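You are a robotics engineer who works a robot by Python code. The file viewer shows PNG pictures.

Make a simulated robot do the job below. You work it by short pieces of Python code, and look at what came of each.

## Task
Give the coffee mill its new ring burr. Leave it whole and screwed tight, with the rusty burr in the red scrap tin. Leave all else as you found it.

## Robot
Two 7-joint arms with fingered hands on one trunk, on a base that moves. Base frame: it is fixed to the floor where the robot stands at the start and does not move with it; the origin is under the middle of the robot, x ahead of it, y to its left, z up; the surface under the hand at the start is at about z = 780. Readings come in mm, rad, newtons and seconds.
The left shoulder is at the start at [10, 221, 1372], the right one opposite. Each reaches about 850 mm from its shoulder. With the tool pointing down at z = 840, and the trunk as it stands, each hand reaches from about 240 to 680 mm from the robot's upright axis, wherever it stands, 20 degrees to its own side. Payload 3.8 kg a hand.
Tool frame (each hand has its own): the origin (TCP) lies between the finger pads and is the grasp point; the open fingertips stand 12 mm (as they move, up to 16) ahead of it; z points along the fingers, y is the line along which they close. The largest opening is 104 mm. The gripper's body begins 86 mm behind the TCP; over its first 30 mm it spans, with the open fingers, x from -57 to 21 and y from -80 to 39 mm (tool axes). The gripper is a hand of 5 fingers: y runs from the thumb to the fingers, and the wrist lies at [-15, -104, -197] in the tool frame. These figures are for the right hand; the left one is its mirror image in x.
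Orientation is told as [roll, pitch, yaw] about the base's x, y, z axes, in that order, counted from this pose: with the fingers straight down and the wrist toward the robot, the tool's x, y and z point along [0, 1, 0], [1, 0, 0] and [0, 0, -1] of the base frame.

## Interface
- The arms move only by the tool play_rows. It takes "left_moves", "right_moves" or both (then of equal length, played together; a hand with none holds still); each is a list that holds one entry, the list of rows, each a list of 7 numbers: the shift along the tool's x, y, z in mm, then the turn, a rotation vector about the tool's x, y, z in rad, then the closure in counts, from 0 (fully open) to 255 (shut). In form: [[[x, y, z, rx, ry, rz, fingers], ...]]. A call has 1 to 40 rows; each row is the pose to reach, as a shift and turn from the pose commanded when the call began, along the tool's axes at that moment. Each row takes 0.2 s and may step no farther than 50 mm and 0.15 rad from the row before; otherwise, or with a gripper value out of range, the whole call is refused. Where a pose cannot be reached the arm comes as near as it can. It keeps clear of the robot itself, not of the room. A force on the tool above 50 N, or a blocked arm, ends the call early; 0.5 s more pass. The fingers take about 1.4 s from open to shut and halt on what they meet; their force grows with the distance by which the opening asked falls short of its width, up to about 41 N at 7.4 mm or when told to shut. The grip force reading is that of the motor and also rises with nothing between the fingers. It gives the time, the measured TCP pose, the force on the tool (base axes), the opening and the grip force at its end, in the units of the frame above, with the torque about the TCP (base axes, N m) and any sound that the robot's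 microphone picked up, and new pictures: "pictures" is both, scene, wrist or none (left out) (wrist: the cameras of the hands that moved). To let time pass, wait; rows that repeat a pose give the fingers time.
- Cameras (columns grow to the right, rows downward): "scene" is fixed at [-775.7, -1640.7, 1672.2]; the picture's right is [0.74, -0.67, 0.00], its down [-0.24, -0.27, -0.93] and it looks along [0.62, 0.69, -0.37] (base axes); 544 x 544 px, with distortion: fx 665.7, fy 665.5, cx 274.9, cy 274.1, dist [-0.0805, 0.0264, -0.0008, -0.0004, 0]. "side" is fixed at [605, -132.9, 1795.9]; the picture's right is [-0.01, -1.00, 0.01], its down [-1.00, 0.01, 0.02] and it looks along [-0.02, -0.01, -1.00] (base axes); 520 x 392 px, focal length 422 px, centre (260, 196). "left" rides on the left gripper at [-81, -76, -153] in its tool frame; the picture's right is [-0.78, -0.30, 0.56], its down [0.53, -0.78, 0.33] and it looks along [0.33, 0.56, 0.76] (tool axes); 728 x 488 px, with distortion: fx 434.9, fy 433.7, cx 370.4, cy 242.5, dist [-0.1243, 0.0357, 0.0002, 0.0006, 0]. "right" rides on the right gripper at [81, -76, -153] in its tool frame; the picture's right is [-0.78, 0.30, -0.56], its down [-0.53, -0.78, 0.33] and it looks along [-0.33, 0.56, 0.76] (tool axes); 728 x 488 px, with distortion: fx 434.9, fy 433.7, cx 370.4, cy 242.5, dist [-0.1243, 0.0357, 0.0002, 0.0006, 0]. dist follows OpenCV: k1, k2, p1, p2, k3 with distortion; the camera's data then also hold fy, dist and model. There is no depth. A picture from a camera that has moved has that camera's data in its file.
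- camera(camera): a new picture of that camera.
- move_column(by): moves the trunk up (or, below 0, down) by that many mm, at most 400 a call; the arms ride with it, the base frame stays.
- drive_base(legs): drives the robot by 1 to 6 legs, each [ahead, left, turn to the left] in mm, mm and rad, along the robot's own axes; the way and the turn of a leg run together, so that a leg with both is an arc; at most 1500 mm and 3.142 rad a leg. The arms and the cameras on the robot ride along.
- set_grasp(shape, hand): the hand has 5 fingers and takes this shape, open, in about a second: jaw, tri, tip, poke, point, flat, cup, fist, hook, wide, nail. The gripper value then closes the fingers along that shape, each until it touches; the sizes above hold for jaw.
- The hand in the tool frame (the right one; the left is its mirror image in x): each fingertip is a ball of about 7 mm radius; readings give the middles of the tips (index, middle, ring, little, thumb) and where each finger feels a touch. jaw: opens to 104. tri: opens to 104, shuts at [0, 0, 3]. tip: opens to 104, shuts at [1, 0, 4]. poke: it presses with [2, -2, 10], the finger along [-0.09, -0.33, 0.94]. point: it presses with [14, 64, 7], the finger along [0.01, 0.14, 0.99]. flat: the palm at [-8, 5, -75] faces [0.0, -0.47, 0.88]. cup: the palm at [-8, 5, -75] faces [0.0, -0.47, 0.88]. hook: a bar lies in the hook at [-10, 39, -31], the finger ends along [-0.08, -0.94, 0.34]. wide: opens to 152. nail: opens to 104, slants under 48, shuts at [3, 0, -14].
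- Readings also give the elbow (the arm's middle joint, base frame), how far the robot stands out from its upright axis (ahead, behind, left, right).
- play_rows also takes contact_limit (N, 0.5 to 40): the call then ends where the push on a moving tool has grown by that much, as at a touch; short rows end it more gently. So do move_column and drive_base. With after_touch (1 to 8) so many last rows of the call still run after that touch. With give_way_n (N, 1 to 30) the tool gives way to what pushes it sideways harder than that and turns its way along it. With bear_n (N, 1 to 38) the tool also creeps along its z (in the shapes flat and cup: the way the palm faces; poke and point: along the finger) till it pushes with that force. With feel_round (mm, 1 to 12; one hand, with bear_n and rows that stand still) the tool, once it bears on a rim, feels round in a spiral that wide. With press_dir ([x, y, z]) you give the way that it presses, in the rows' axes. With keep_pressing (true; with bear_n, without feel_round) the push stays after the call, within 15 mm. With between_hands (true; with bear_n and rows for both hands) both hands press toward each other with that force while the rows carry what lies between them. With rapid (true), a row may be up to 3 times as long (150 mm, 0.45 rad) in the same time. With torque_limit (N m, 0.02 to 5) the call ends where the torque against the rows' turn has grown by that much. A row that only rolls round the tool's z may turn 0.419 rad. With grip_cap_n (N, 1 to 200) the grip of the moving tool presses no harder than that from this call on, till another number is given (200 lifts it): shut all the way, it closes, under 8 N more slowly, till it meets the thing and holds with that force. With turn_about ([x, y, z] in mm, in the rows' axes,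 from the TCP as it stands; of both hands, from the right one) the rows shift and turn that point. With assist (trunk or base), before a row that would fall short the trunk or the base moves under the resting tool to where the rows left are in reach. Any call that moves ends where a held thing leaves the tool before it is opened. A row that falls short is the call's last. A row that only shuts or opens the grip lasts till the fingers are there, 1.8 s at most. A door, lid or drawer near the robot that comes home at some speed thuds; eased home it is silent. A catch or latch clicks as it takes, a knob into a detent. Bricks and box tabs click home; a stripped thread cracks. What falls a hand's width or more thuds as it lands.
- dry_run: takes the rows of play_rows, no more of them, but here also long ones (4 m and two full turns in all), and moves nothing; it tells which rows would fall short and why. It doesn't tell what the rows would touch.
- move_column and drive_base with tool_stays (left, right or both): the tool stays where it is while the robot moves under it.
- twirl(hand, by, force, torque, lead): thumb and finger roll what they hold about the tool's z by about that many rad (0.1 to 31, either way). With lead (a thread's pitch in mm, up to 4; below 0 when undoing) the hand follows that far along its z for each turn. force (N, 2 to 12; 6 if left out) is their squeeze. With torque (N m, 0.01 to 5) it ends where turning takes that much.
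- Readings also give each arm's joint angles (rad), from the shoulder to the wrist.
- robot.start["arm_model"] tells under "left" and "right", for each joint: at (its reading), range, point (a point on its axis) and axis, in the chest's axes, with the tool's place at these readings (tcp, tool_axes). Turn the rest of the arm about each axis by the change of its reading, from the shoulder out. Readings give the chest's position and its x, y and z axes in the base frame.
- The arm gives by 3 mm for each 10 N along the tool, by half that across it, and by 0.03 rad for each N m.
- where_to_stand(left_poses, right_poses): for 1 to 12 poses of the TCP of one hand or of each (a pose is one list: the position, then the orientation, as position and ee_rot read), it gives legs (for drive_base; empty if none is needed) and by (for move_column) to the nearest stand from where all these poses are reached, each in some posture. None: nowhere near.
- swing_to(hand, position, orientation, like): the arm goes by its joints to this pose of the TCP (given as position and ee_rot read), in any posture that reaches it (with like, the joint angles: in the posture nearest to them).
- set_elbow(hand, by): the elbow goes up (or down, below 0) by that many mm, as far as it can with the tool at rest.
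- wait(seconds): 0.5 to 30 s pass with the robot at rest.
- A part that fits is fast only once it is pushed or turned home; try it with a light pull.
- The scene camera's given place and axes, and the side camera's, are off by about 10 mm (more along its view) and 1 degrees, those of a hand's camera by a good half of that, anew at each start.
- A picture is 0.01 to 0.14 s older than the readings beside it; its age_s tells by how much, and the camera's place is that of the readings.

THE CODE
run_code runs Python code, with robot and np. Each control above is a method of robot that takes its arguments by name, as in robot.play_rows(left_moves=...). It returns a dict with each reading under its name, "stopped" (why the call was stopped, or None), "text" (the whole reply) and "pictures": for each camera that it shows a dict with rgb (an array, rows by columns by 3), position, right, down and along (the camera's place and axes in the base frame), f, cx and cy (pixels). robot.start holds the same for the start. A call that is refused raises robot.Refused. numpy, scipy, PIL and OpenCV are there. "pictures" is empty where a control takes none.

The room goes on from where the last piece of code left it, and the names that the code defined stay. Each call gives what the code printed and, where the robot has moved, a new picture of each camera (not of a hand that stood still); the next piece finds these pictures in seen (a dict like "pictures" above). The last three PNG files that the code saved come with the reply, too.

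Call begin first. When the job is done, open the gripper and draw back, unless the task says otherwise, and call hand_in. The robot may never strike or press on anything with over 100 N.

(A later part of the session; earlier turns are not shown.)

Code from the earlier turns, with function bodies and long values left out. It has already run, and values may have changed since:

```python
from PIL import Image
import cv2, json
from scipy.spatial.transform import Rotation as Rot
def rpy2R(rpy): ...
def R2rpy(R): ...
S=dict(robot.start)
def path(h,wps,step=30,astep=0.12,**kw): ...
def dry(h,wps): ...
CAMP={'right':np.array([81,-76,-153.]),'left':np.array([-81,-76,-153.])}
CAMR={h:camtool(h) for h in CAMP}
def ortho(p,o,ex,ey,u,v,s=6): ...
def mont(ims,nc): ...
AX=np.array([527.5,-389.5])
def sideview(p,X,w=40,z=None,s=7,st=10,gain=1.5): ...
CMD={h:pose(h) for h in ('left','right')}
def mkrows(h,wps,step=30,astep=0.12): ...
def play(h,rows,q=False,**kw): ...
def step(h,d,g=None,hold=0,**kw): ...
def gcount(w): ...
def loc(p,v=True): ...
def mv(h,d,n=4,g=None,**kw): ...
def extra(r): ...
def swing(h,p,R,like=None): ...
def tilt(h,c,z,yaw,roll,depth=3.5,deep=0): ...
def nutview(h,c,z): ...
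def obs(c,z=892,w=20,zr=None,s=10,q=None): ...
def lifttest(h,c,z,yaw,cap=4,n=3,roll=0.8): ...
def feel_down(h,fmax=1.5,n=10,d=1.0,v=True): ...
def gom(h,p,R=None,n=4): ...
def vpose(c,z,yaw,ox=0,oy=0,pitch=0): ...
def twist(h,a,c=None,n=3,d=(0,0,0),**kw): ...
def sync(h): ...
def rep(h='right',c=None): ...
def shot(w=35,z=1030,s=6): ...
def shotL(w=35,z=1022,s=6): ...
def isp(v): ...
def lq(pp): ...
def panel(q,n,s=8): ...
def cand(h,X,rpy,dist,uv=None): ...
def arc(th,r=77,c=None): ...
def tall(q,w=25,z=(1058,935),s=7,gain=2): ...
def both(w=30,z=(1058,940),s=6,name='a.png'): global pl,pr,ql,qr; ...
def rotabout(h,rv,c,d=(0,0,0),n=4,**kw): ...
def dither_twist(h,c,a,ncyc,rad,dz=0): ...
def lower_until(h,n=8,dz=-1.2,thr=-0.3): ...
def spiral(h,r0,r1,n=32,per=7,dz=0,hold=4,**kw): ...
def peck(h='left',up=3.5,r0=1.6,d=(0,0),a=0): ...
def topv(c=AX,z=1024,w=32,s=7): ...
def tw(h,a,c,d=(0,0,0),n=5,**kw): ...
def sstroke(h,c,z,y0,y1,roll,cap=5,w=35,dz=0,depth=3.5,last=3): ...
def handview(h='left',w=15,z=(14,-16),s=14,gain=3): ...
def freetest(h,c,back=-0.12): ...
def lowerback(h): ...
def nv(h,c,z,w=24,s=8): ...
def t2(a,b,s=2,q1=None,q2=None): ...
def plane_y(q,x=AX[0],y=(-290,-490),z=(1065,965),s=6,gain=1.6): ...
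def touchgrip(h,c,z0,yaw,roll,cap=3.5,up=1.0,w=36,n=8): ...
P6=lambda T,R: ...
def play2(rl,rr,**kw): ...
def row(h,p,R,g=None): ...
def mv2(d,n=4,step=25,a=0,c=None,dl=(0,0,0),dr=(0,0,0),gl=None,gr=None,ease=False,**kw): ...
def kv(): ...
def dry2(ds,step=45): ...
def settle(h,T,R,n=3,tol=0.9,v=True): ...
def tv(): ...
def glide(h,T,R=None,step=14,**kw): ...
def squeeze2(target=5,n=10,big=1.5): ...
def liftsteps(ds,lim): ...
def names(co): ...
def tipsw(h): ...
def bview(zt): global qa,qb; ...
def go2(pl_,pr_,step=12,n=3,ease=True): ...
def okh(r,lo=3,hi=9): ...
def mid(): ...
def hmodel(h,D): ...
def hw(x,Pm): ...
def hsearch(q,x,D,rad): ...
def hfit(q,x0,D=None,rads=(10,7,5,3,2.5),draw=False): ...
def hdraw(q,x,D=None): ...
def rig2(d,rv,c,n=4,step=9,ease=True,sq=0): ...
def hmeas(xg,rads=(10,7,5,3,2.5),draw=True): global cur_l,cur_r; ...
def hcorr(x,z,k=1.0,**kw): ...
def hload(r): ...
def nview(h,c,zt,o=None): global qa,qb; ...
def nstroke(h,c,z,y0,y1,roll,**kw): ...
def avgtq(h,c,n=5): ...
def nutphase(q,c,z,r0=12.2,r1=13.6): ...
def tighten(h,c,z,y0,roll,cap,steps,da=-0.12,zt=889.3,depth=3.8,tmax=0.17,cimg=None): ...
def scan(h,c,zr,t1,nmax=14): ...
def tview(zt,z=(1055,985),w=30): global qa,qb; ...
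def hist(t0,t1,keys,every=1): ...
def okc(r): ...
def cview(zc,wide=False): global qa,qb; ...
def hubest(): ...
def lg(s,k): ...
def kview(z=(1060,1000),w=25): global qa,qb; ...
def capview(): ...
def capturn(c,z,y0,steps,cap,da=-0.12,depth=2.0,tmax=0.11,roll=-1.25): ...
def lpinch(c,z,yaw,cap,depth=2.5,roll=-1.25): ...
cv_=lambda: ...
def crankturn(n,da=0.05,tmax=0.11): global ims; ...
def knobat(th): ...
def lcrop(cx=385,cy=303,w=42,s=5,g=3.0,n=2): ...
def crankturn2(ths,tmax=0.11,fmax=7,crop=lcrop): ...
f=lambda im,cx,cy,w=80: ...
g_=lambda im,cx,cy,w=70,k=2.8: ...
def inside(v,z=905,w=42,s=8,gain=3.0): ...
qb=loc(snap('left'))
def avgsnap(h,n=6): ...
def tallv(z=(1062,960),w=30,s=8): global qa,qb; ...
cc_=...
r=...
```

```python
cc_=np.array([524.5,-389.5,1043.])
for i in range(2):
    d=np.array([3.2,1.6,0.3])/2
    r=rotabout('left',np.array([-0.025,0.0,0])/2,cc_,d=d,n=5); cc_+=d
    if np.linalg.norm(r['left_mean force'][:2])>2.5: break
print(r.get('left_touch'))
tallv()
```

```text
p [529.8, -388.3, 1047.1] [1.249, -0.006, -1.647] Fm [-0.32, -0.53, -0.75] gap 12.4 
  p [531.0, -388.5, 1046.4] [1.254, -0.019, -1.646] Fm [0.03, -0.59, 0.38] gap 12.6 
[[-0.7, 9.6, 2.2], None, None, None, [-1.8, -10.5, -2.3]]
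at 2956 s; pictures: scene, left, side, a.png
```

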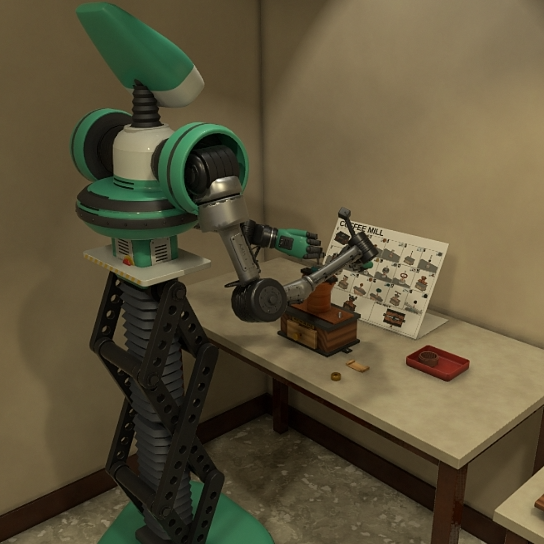

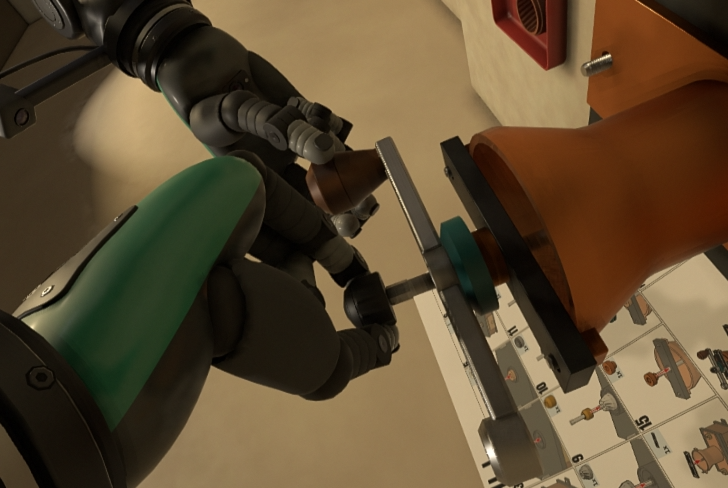

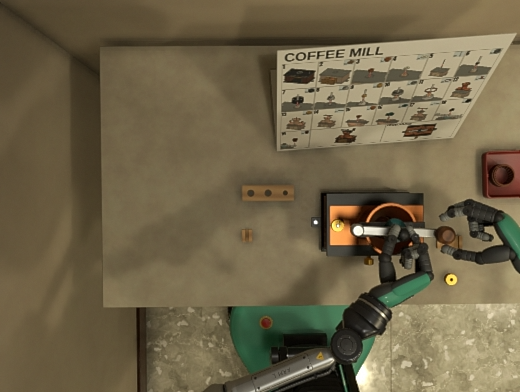

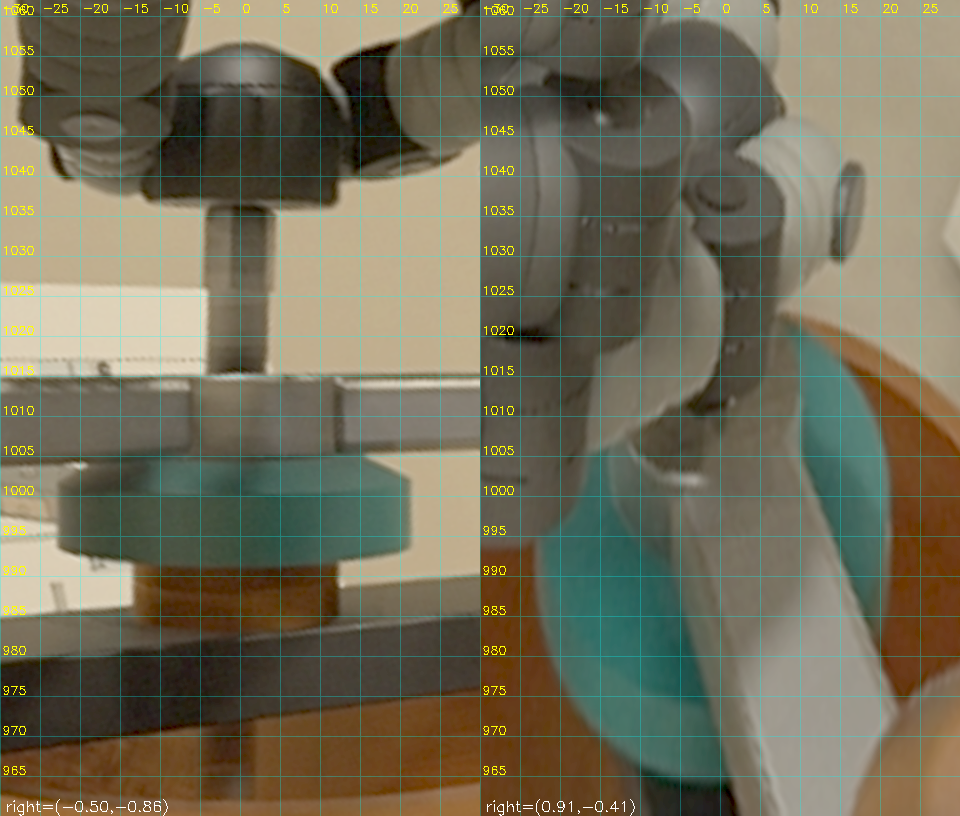

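```python
mv('left',[-1.5,0,-0.7],g=gcount(36),n=4)
glide('left',CMD['left'][0]+[-14,0,0],step=5)
tallv()
```

```text
d [-1.5  0.  -0.7] p [528.9, -389.1, 1046.6] Fm [0.11, -0.16, 0.24] M [-0.01, 0.0, 0.03] gap 34.3 0.1 
  p [515.5, -389.7, 1048.2] Fm [0.27, -0.05, -0.25] gap 36.4
at 2959 s; pictures: scene, left, side, a.png
```

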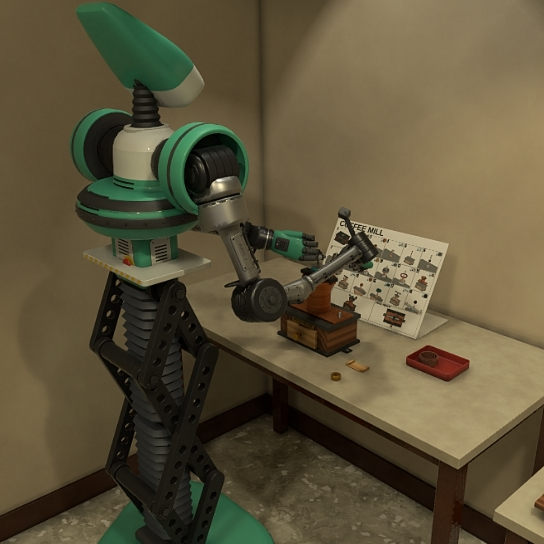

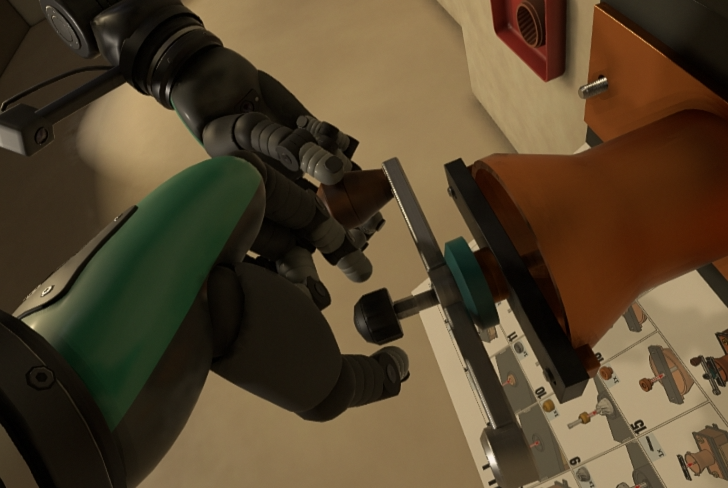

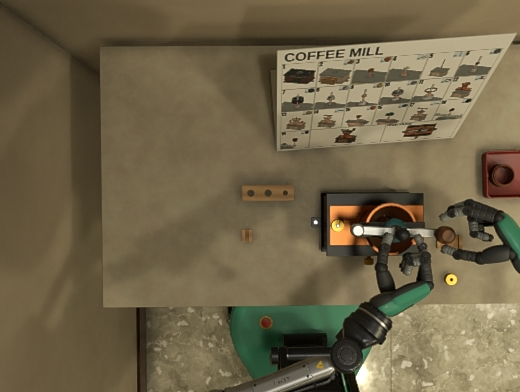

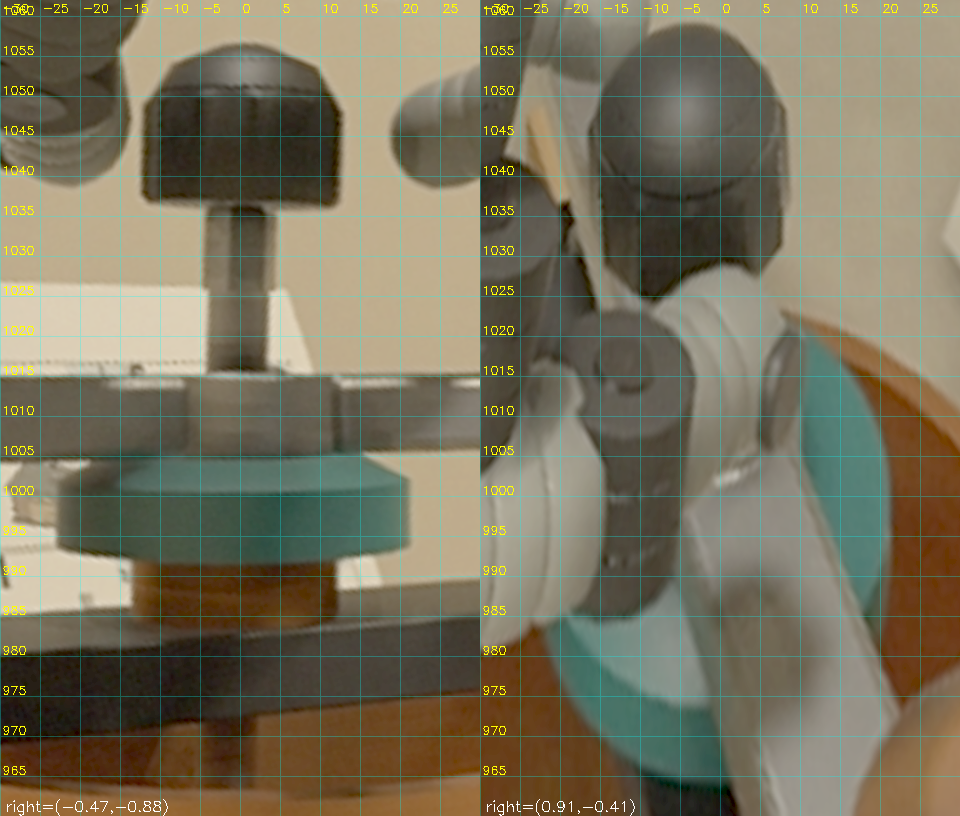

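```python
qL1=qb
wps=[tilt('left',[524,-388],1046,y,-1.25,20) for y in np.linspace(-1.7,-2.45,9)]
path('left',wps+[wps[-1]]*2,astep=0.1)
qL2=loc(avgsnap('left',3))
Image.fromarray(np.hstack([sideview(q,[527.5,-389.5,1000],56,z=(1062,950),s=8,st=5,gain=2.6) for q in (qL1,qL2)])).save('/tmp/a.png')
```

```text
t=2961.1 left p=[512.8, -373.2, 1052.5] rot=[1.25, 0.0, -2.451] F=[0.0, 0.7, -0.2] M=[-0.01, -0.01, -0.01] gap=36.4 gf=0.1 stop=None
left n 746 E [ 0.91 -0.52  1.66] rot [-0.83  0.66  0.34] tcp [ 511.89 -372.68 1050.84]
at 2961 s; pictures: scene, left, side, a.png
```

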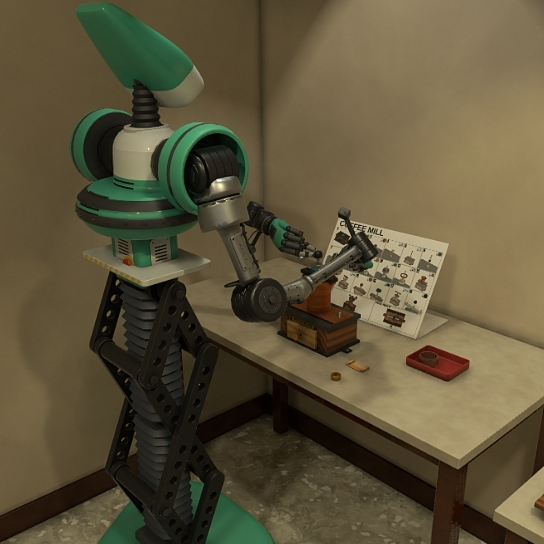

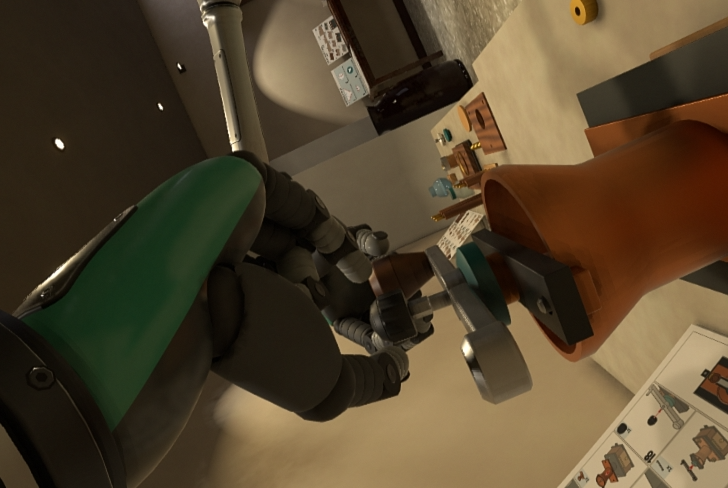

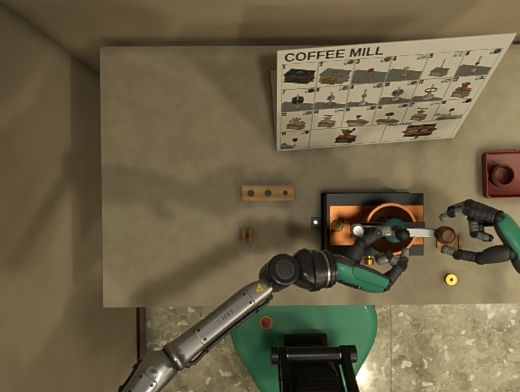

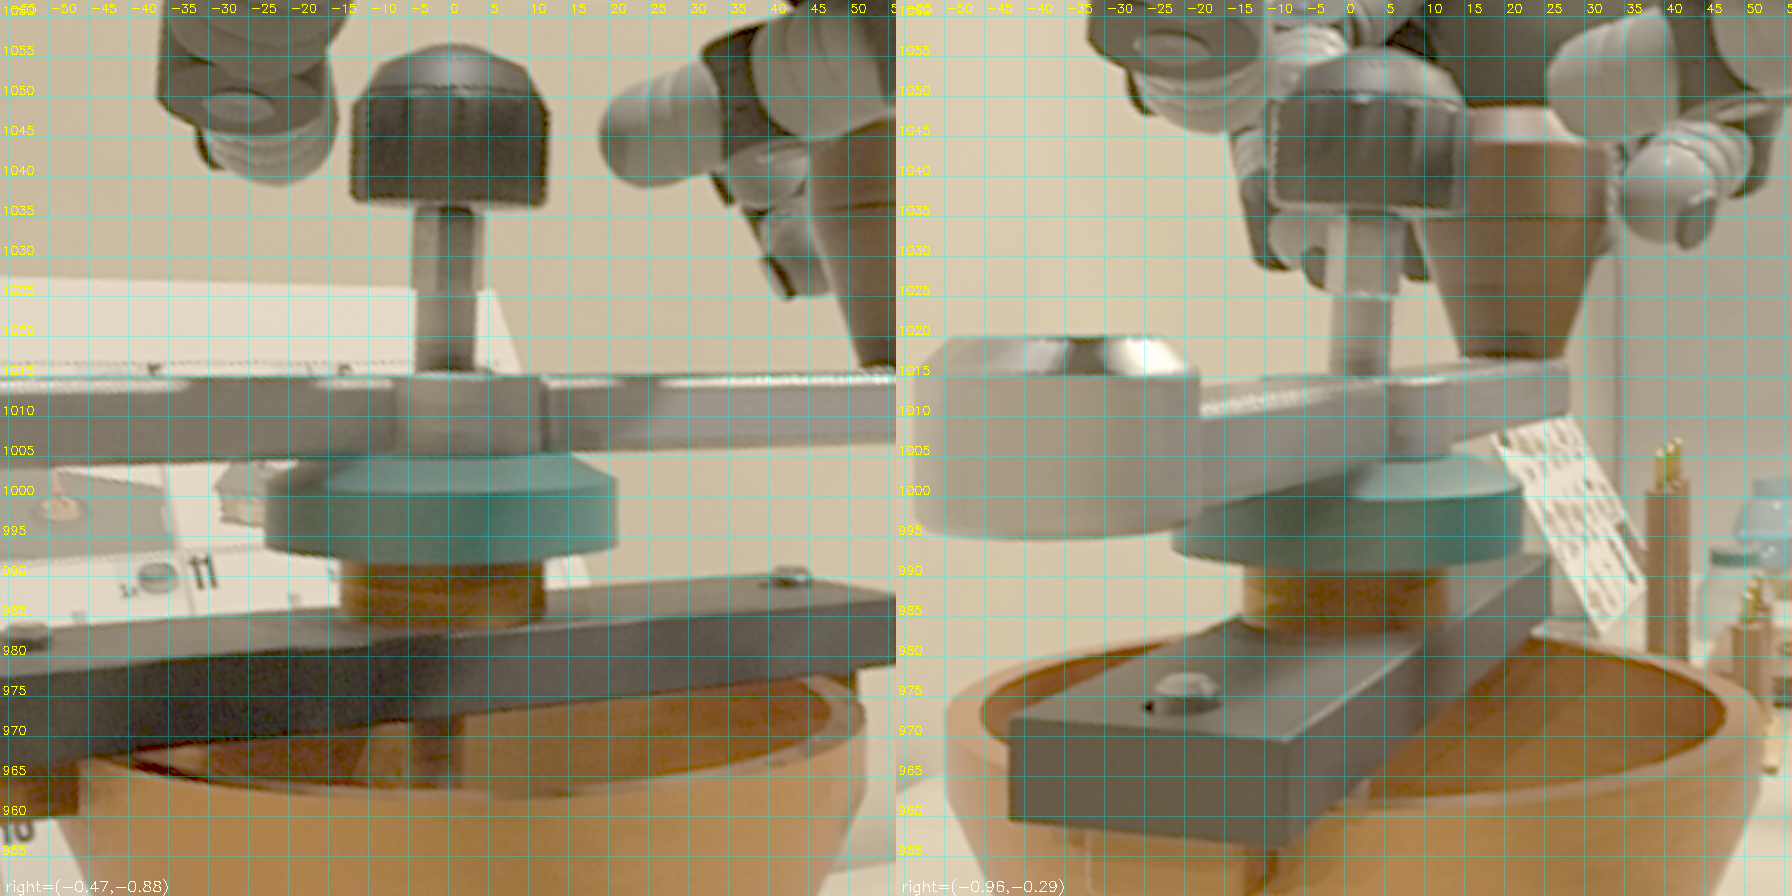

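```python
lpinch([524.3,-388.0],1044.3,-2.38,3.5,depth=3.0)
r=mv('left',[0,0,0],g=255,grip_cap_n=3.5,n=5); print(r.get('left_touch'),tipsw('left')[[0,4]].round(1).tolist())
for i in range(5):
    r=mv('left',[0,0,0.7],n=5)
    if r['left_mean force'][2]<-1.4: break
def lview(z=(1062,950),w=56,s=7):
    return sideview(loc(avgsnap('left',2),v=False),[527.5,-389.5,1000],w,z=z,s=s,st=5,gain=2.6)
ims=[lview()]
for i in range(3):
    r=rotabout('left',[0,0.049/3,0],[526.5,-388,990],d=np.array([0.5,-1.5,0])/3,n=5)
    if np.linalg.norm(r['left_mean force'][:2])>2.5: break
print(r.get('left_touch'))
ims.append(lview()); Image.fromarray(np.hstack(ims)).save('/tmp/a.png')
```

```text
t=2964.6 left p=[522.4, -386.2, 1045.6] rot=[1.251, -0.002, -2.375] F=[1.0, 0.8, 0.8] M=[-0.03, -0.01, 0.04] gap=36.4 gf=0.0 stop=None
  d [0 0 0] p [521.4, -385.9, 1043.9] Fm [-0.38, -0.52, 0.05] M [-0.02, 0.02, -0.03] gap 22.8 3.7 
[[-0.2, 11.9, 3.2], None, None, None, [-0.2, -13.4, 4.0]] [[512.1, -399.9, 1043.1], [537.3, -374.6, 1042.6]]
  d [0.  0.  0.7] p [521.5, -386.0, 1044.3] Fm [-0.79, -0.36, 0.14] M [0.01, 0.01, -0.01] gap 22.8 3.4 
  d [0.  0.  0.7] p [523.3, -386.4, 1045.2] Fm [-0.49, -0.27, -0.38] M [0.0, -0.06, -0.02] gap 22.8 3.6 
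  d [0.  0.  0.7] p [522.6, -386.3, 1046.9] Fm [-0.15, 0.08, -2.34] M [0.0, 0.01, -0.01] gap 22.0 3.7 
  p [523.0, -386.4, 1046.9] [1.241, -0.011, -2.374] Fm [0.22, -0.11, -2.29] gap 22.2 
  p [524.7, -387.2, 1047.4] [1.233, -0.02, -2.375] Fm [0.02, 0.25, -2.26] gap 22.1 
  p [524.2, -387.2, 1047.2] [1.22, -0.035, -2.386] Fm [-0.55, 0.09, -1.24] gap 18.1 
[[-1.1, 12.0, 3.8], None, None, None, [0.3, -13.2, 3.0]]
at 2973 s; pictures: scene, left, side, a.png
```

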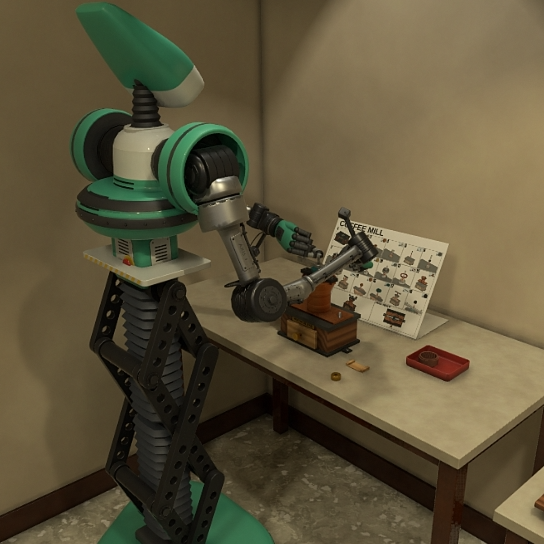

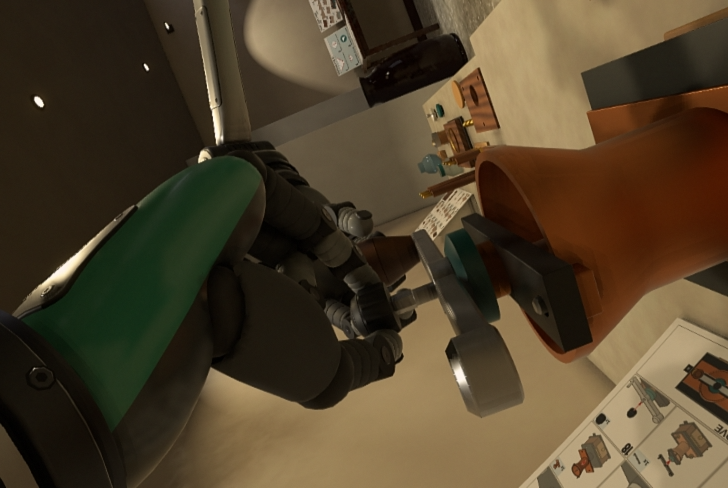

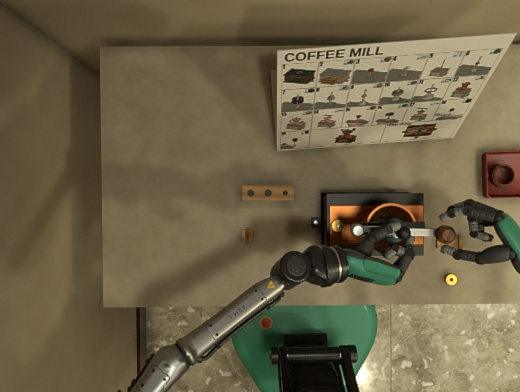

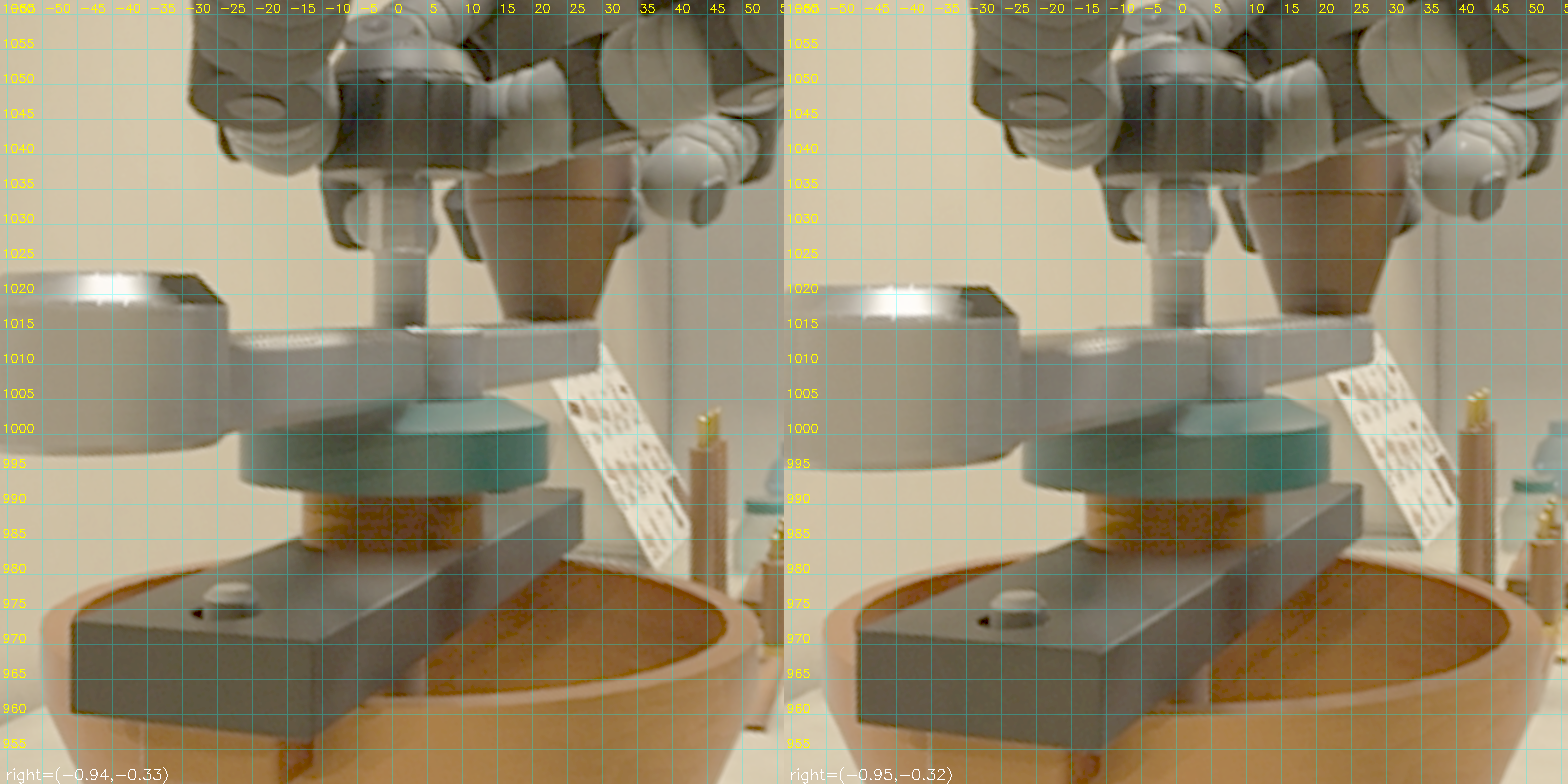

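```python
for i in range(7):
    r=mv('left',[0,0,-1.0],n=5)
    if r['left_mean force'][2]>0.2: break
print(r.get('left_touch'))
tallv()
```

```text
d [ 0.  0. -1.] p [523.8, -386.8, 1045.7] Fm [0.01, 0.35, 1.46] M [-0.05, 0.02, -0.02] gap 17.9 3.1 
[[-1.2, 12.1, 3.3], None, None, None, [0.1, -12.7, 2.9]]
at 2975 s; pictures: scene, side, a.png
```

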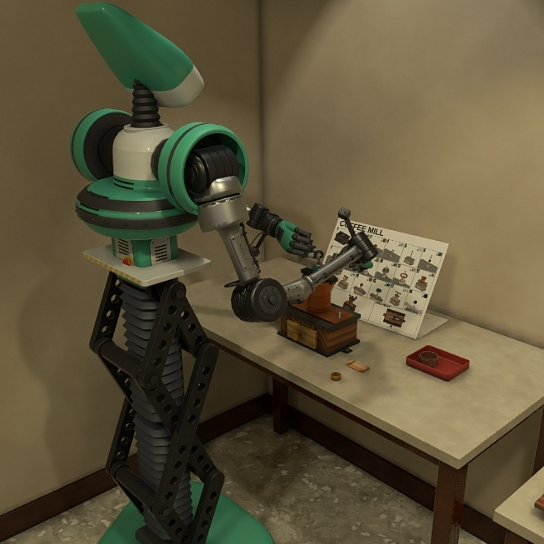

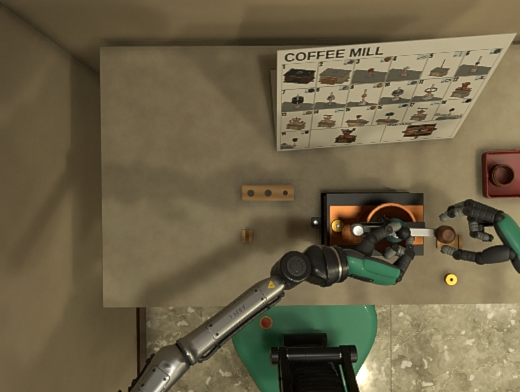

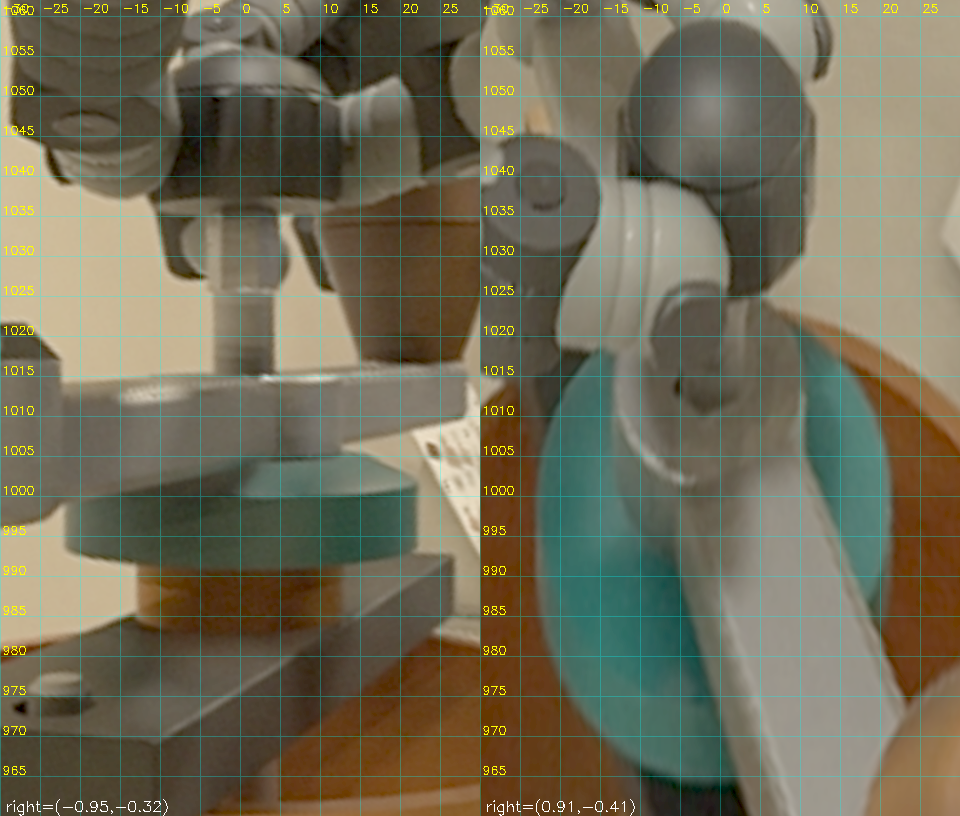

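```python
def hang(h='left',n=5):
    for i in range(n):
        r=step(h,[0,0,0.6],hold=4,q=True)
        if r[h+'_mean force'][2]<-1.75: break
    return r
def peck2(d=(0,0),r0=1.0,h='left'):
    r=hang(h); z0=S[h+'_position'][2]
    step(h,[d[0],d[1],0.2],q=True)
    if r0:
        p,R=CMD[h]; wps=[(p+r0*(1-i/12)*np.array([np.cos(i*1.05),np.sin(i*1.05),0]),R) for i in range(13)]
        play(h,mkrows(h,wps+[wps[-1]]*2),q=True)
    fs=[]
    for i in range(6):
        r=step(h,[0,0,-0.8],hold=4,q=True); fs.append(r[h+'_mean force'][2])
        if fs[-1]>-0.7: break
    t=r.get(h+'_touch')
    print('d',d,'z0',z0,'p',S[h+'_position'],'fs',fs,'Fm',r[h+'_mean force'],'gap',S[h+'_finger_gap'],t and [t[0],t[4]])
    return fs[-1]<=-0.7
for d in [(0,0),(0,-1.3),(0,-1.3),(0,3.8),(0,1.3)]:
    if peck2(d): break
tallv()
```

```text
d (0, 0) z0 1050.3 p [524.8, -386.9, 1049.1] fs [0.4] Fm [-0.15, 0.08, 0.4] gap 18.5 [[-0.8, 11.3, 2.9], [-0.9, -13.0, 3.2]]
d (0, -1.3) z0 1050.6 p [525.3, -388.5, 1048.9] fs [-1.9, -1.18, 0.92] Fm [0.23, 0.41, 0.92] gap 18.8 [[-1.1, 10.7, 2.6], [0.5, -12.5, 2.3]]
d (0, -1.3) z0 1052.1 p [525.4, -390.9, 1051.7] fs [-0.51] Fm [0.14, -0.48, -0.51] gap 16.7 [[-1.2, 10.8, 3.1], [-0.3, -13.5, 2.6]]
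d (0, 3.8) z0 1054.0 p [524.8, -385.9, 1055.3] fs [3.06] Fm [0.43, 0.15, 3.06] gap 13.4 [[-2.6, 8.9, 3.8], [-1.0, -10.7, 3.1]]
d (0, 1.3) z0 1057.8 p [523.9, -384.8, 1057.6] fs [4.98] Fm [-1.09, -0.74, 4.98] gap 6.7 [[-3.6, 8.3, 8.3], [-2.7, -9.9, 7.7]]
at 3028 s; pictures: scene, left, side, a.png
```

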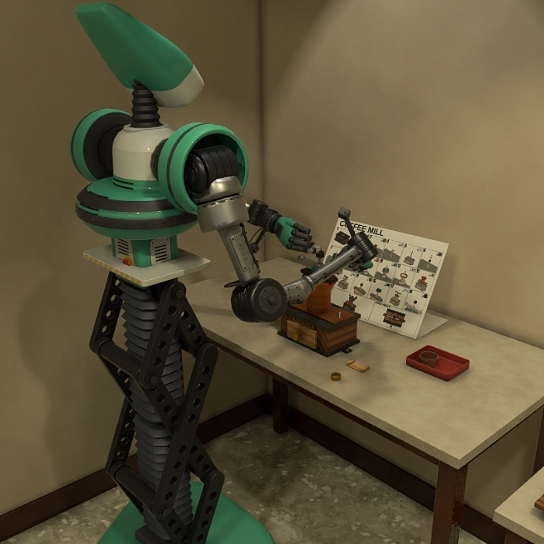

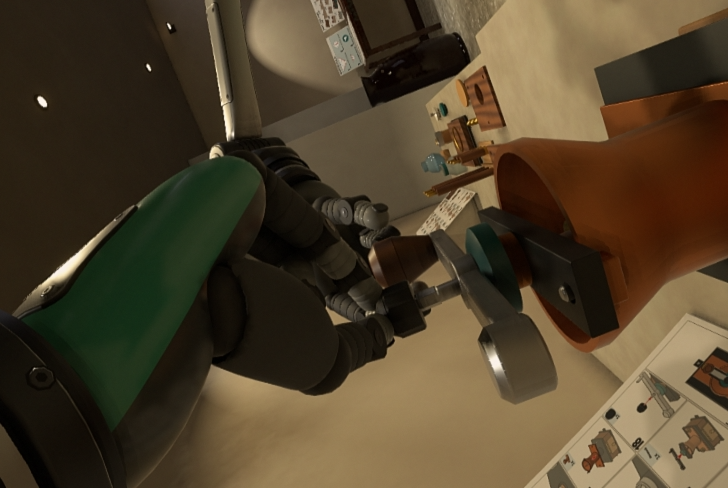

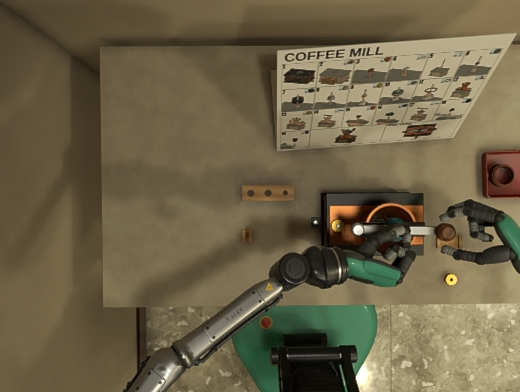

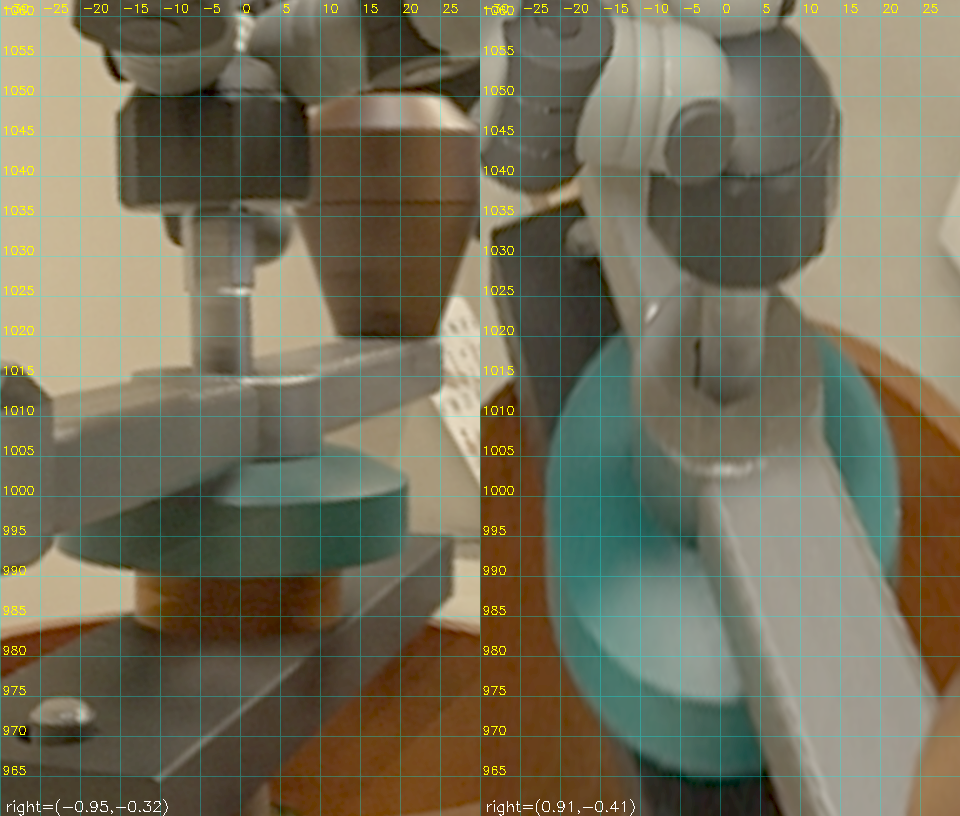

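```python
mv('left',[0,0,0.5],g=gcount(36),n=4)
glide('left',CMD['left'][0]+[-15,15,25],step=8)
print(CAMP['left'],CAMR['left'])
def lookpose(h,Pc,X,uv,Rref):
    Pc=np.array(Pc,float); d=np.array(X,float)-Pc; d/=np.linalg.norm(d)
    v=CAMR[h]@np.array([(uv[0]-370)/435,(uv[1]-242)/435,1]); v/=np.linalg.norm(v)
    a=Rref@v; ax=np.cross(a,d); R=Rot.from_rotvec(ax/np.linalg.norm(ax)*np.arctan2(np.linalg.norm(ax),a@d)).as_matrix()@Rref
    return Pc-R@CAMP[h],R
for s_,az in [(0.3,0),(0.2,0),(0.3,0.6),(0.3,-0.6)]:
    zc=1215; rr=8+s_*(zc-884); Pc=[527.5-rr*np.cos(az),-389.5+rr*np.sin(az),zc]
    for uv in [(520,300),(560,200),(480,120)]:
        T,R=lookpose('left',Pc,[520,-389.5,884],uv,rpy2R([0,0,-0.6])); print(s_,az,uv,T.round(),R2rpy(R).round(2))
```

```text
d [0.  0.  0.5] p [525.1, -384.9, 1055.9] Fm [-0.29, 0.14, 0.29] M [-0.01, 0.01, -0.01] gap 35.4 0.1 
  p [511.6, -370.2, 1081.0] Fm [-0.2, -0.14, 0.12] gap 35.4 
[ -81.  -76. -153.] [[-0.78  0.54  0.33]
 [-0.3  -0.78  0.55]
 [ 0.56  0.33  0.76]]
0.3 0 (520, 300) [ 519. -352. 1058.] [ 0.03  0.09 -0.58]
0.3 0 (560, 200) [ 513. -313. 1069.] [ 0.21  0.22 -0.49]
0.3 0 (480, 120) [ 474. -297. 1060.] [ 0.18  0.45 -0.44]
0.2 0 (520, 300) [ 537. -352. 1050.] [-0.02  0.17 -0.59]
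0.2 0 (560, 200) [ 533. -313. 1061.] [ 0.17  0.3  -0.51]
0.2 0 (480, 120) [ 494. -297. 1055.] [ 0.14  0.54 -0.48]
0.3 0.6 (520, 300) [ 531. -323. 1050.] [-0.14  0.04 -0.64]
0.3 0.6 (560, 200) [ 528. -283. 1054.] [ 0.04  0.18 -0.59]
0.3 0.6 (480, 120) [ 492. -267. 1045.] [ 0.    0.41 -0.6 ]
0.3 -0.6 (520, 300) [ 527. -381. 1063.] [ 0.15  0.22 -0.5 ]
0.3 -0.6 (560, 200) [ 520. -345. 1080.] [ 0.35  0.34 -0.4 ]
0.3 -0.6 (480, 120) [ 479. -330. 1075.] [ 0.33  0.56 -0.3 ]
at 3032 s; pictures: scene, left, side
```

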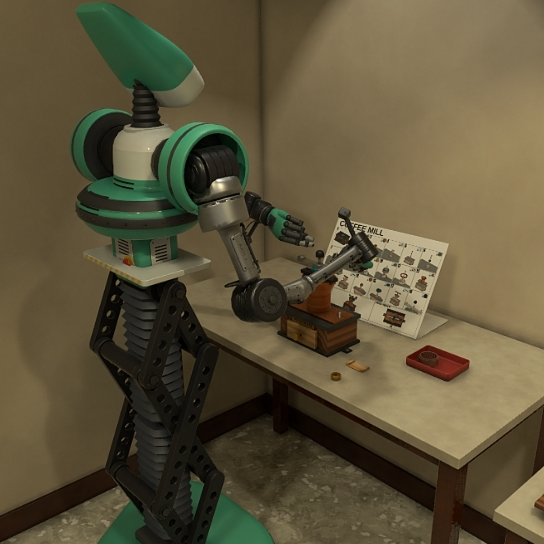

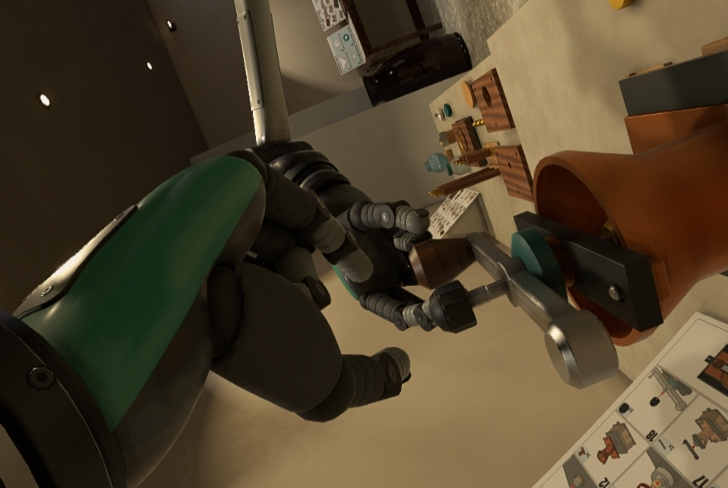

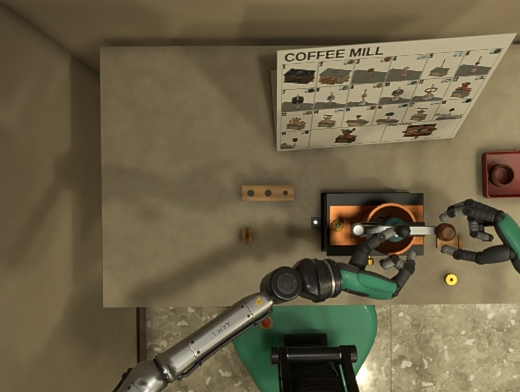

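```python
HB=np.array([[x,y,z] for z,(xs,ys) in {10:((-12,12),(-15,15)),-20:((-20,30),(-35,35)),-50:((-24,58),(-50,45)),-90:((-24,58),(-70,45)),-129:((-24,58),(-80,40)),-197:((-25,55),(-145,-60))}.items() for x in np.linspace(*xs,4) for y in np.linspace(*ys,5)],float)
def millclear(T,R,h='left'):
    P_=T+(HB*[1 if h=='left' else -1,1,1])@R.T
    def cyl(c,r,z0,z1): 
        dr=np.maximum(np.hypot(P_[:,0]-c[0],P_[:,1]-c[1])-r,0); dz=np.maximum(np.maximum(z0-P_[:,2],P_[:,2]-z1),0); return np.hypot(dr,dz).min()
    def box(lo,hi): return np.linalg.norm(np.maximum(np.maximum(np.array(lo)-P_,P_-np.array(hi)),0),axis=1).min()
    return min(cyl(AX,52,870,976),cyl(AX,14,976,1057),box([510,-475,975],[545,-305,1023]),cyl((524,-466),17,1015,1057),box([465,-493,780],[590,-288,893]))
def bestlook(s_,az,h='left',zs=range(1100,1260,10),marg=20):
    for zc in zs:
        rr=8+s_*(zc-884); Pc=[527.5-rr*np.cos(az),-389.5+rr*np.sin(az),zc]; best=None
        for uv in [(520,300),(560,200),(480,120),(520,110),(580,140),(600,260)]:
            for yw in (-0.3,-0.6,-0.9):
                T,R=lookpose(h,Pc,[520,-389.5,884],uv,rpy2R([0,0,yw])); c=millclear(T,R,h)
                if c>marg and (best is None or c>best[0]): best=(c,T,R,uv,zc)
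        if best: return best
for s_,az in [(0.4,0),(0.3,0),(0.2,0),(0.3,0.6),(0.3,-0.6)]:
    c,T,R,uv,zc=bestlook(s_,az); print(s_,az,'clear %.0f'%c,uv,zc,T.round(),R2rpy(R).round(2))
```

```text
0.4 0 clear 26 (480, 120) 1180 [ 445. -298. 1020.] [ 0.12  0.34 -0.2 ]
0.3 0 clear 30 (580, 140) 1200 [ 536. -309. 1070.] [ 0.39  0.33 -0.68]
0.2 0 clear 24 (580, 140) 1200 [ 557. -311. 1061.] [ 0.33  0.4  -0.73]
0.3 0.6 clear 21 (580, 140) 1190 [ 531. -266. 1035.] [ 0.14  0.25 -0.55]
0.3 -0.6 clear 23 (580, 140) 1190 [ 491. -314. 1062.] [ 0.4   0.33 -0.07]
at 3032 s; pictures: none, as the robot has not moved
```

```python
play('left',[[0,0,0,0,0,0,gcount(6)]]*5,q=True)
def lk(s_,az,zc=1215,uv=(540,150),yw=-0.6):
    rr=8+s_*(zc-884); Pc=[527.5-rr*np.cos(az),-389.5+rr*np.sin(az),zc]
    return lookpose('left',Pc,[520,-389.5,884],uv,rpy2R([0,0,yw]))
views=[(0.40,0),(0.32,0),(0.24,0),(0.17,0),(0.3,0.6),(0.3,-0.55)]
for v in views: T,R=lk(*v); print(v,T.round(),R2rpy(R).round(2),'%.0f'%millclear(T,R))
wl=[(np.array([495,-350,1105.]),rpy2R([1.2,0,-1.9])),(np.array([495,-335,1110.]),rpy2R([0.7,0.1,-1.2])),lk(*views[0])]
dry('left',wl+[lk(*v) for v in views[1:]])
```

```text
(0.4, 0) [ 476. -299. 1075.] [ 0.28  0.24 -0.42] 45
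(0.32, 0) [ 494. -299. 1070.] [ 0.25  0.3  -0.44] 32
(0.24, 0) [ 511. -299. 1065.] [ 0.22  0.37 -0.47] 25
(0.17, 0) [ 525. -300. 1060.] [ 0.19  0.43 -0.49] 20
(0.3, 0.6) [ 515. -269. 1052.] [ 0.07  0.29 -0.57] 25
(0.3, -0.55) [ 503. -330. 1081.] [ 0.38  0.42 -0.35] 22
every row is in reach
left fingertips at the last pose, as now bent (base frame): [[509.0, -331.0, 1073.0], [514.0, -345.0, 1127.0], [520.0, -333.0, 1140.0], [526.0, -327.0, 1149.0], [492.0, -325.0, 1084.0]]
at 3034 s; pictures: scene, left, side
```

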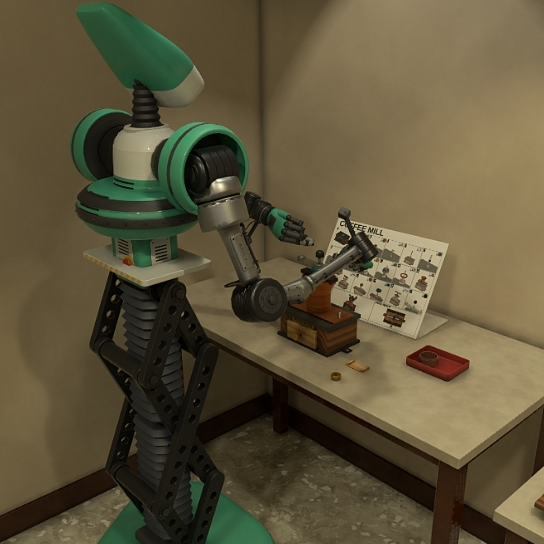

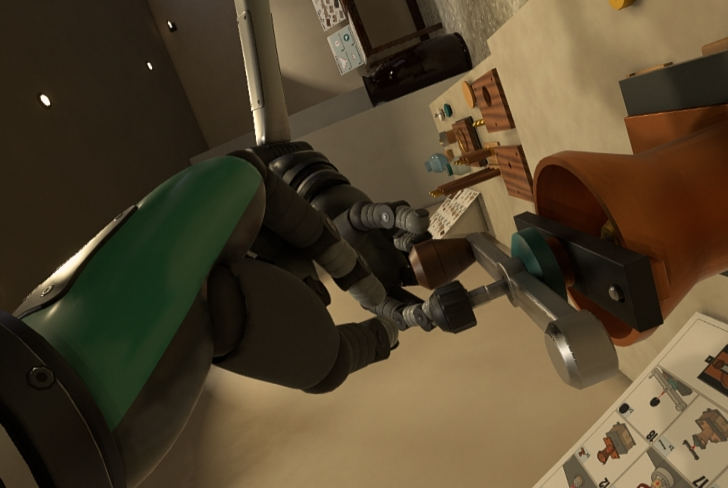

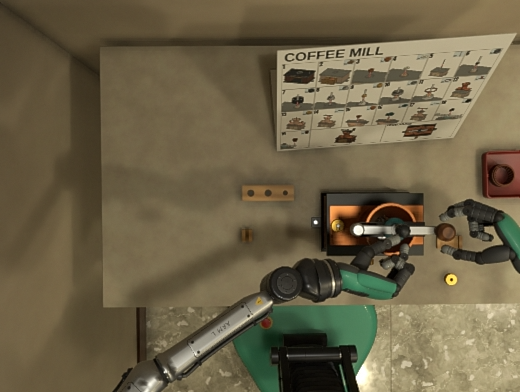

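```python
path('left',wl,astep=0.1)
LV=[]
for v in views:
    glide('left',*lk(*v),step=10); LV.append(loc(avgsnap('left',8),v=False))
def inview(q,z=884,w=32,s=9,k=3.0):
    u=(389.5-w,389.5+w); v=(-527.5-w,-527.5+w)
    im=ortho(q,[0,0,z],[0,-1,0],[-1,0,0],u,v,s).astype(float)
    im=(255*np.clip(im*k/255,0,1)**0.85).astype(np.uint8).copy()
    c=(int(w*s),int(w*s))
    for r_ in (4.7,11.5): 
        for a in np.arange(0,6.28,0.25): cv2.circle(im,(int(c[0]+r_*s*np.cos(a)),int(c[1]+r_*s*np.sin(a))),1,(0,255,255),-1)
    return im
Image.fromarray(mont([inview(q) for q in LV],3)).save('/tmp/a.png')
```

```text
t=3039.4 left p=[474.4, -297.6, 1075.5] rot=[0.28, 0.243, -0.419] F=[-0.4, 0.6, -0.5] M=[-0.02, -0.01, -0.01] gap=4.9 gf=0.0 stop=None
  p [476.6, -298.8, 1073.8] Fm [0.11, 0.13, -0.19] gap 4.9 
  p [493.3, -299.1, 1070.9] Fm [-0.06, -0.38, -0.18] gap 4.9 
  p [510.8, -299.2, 1065.5] Fm [0.2, -0.18, 0.02] gap 4.9 
  p [525.1, -300.9, 1061.2] Fm [0.55, -0.11, -0.19] gap 4.9 
  p [514.4, -268.9, 1051.8] Fm [0.0, -0.22, 0.24] gap 4.9 
  p [502.5, -330.1, 1082.2] Fm [-0.23, 0.05, -0.31] gap 4.9
at 3047 s; pictures: scene, left, side, a.png
```

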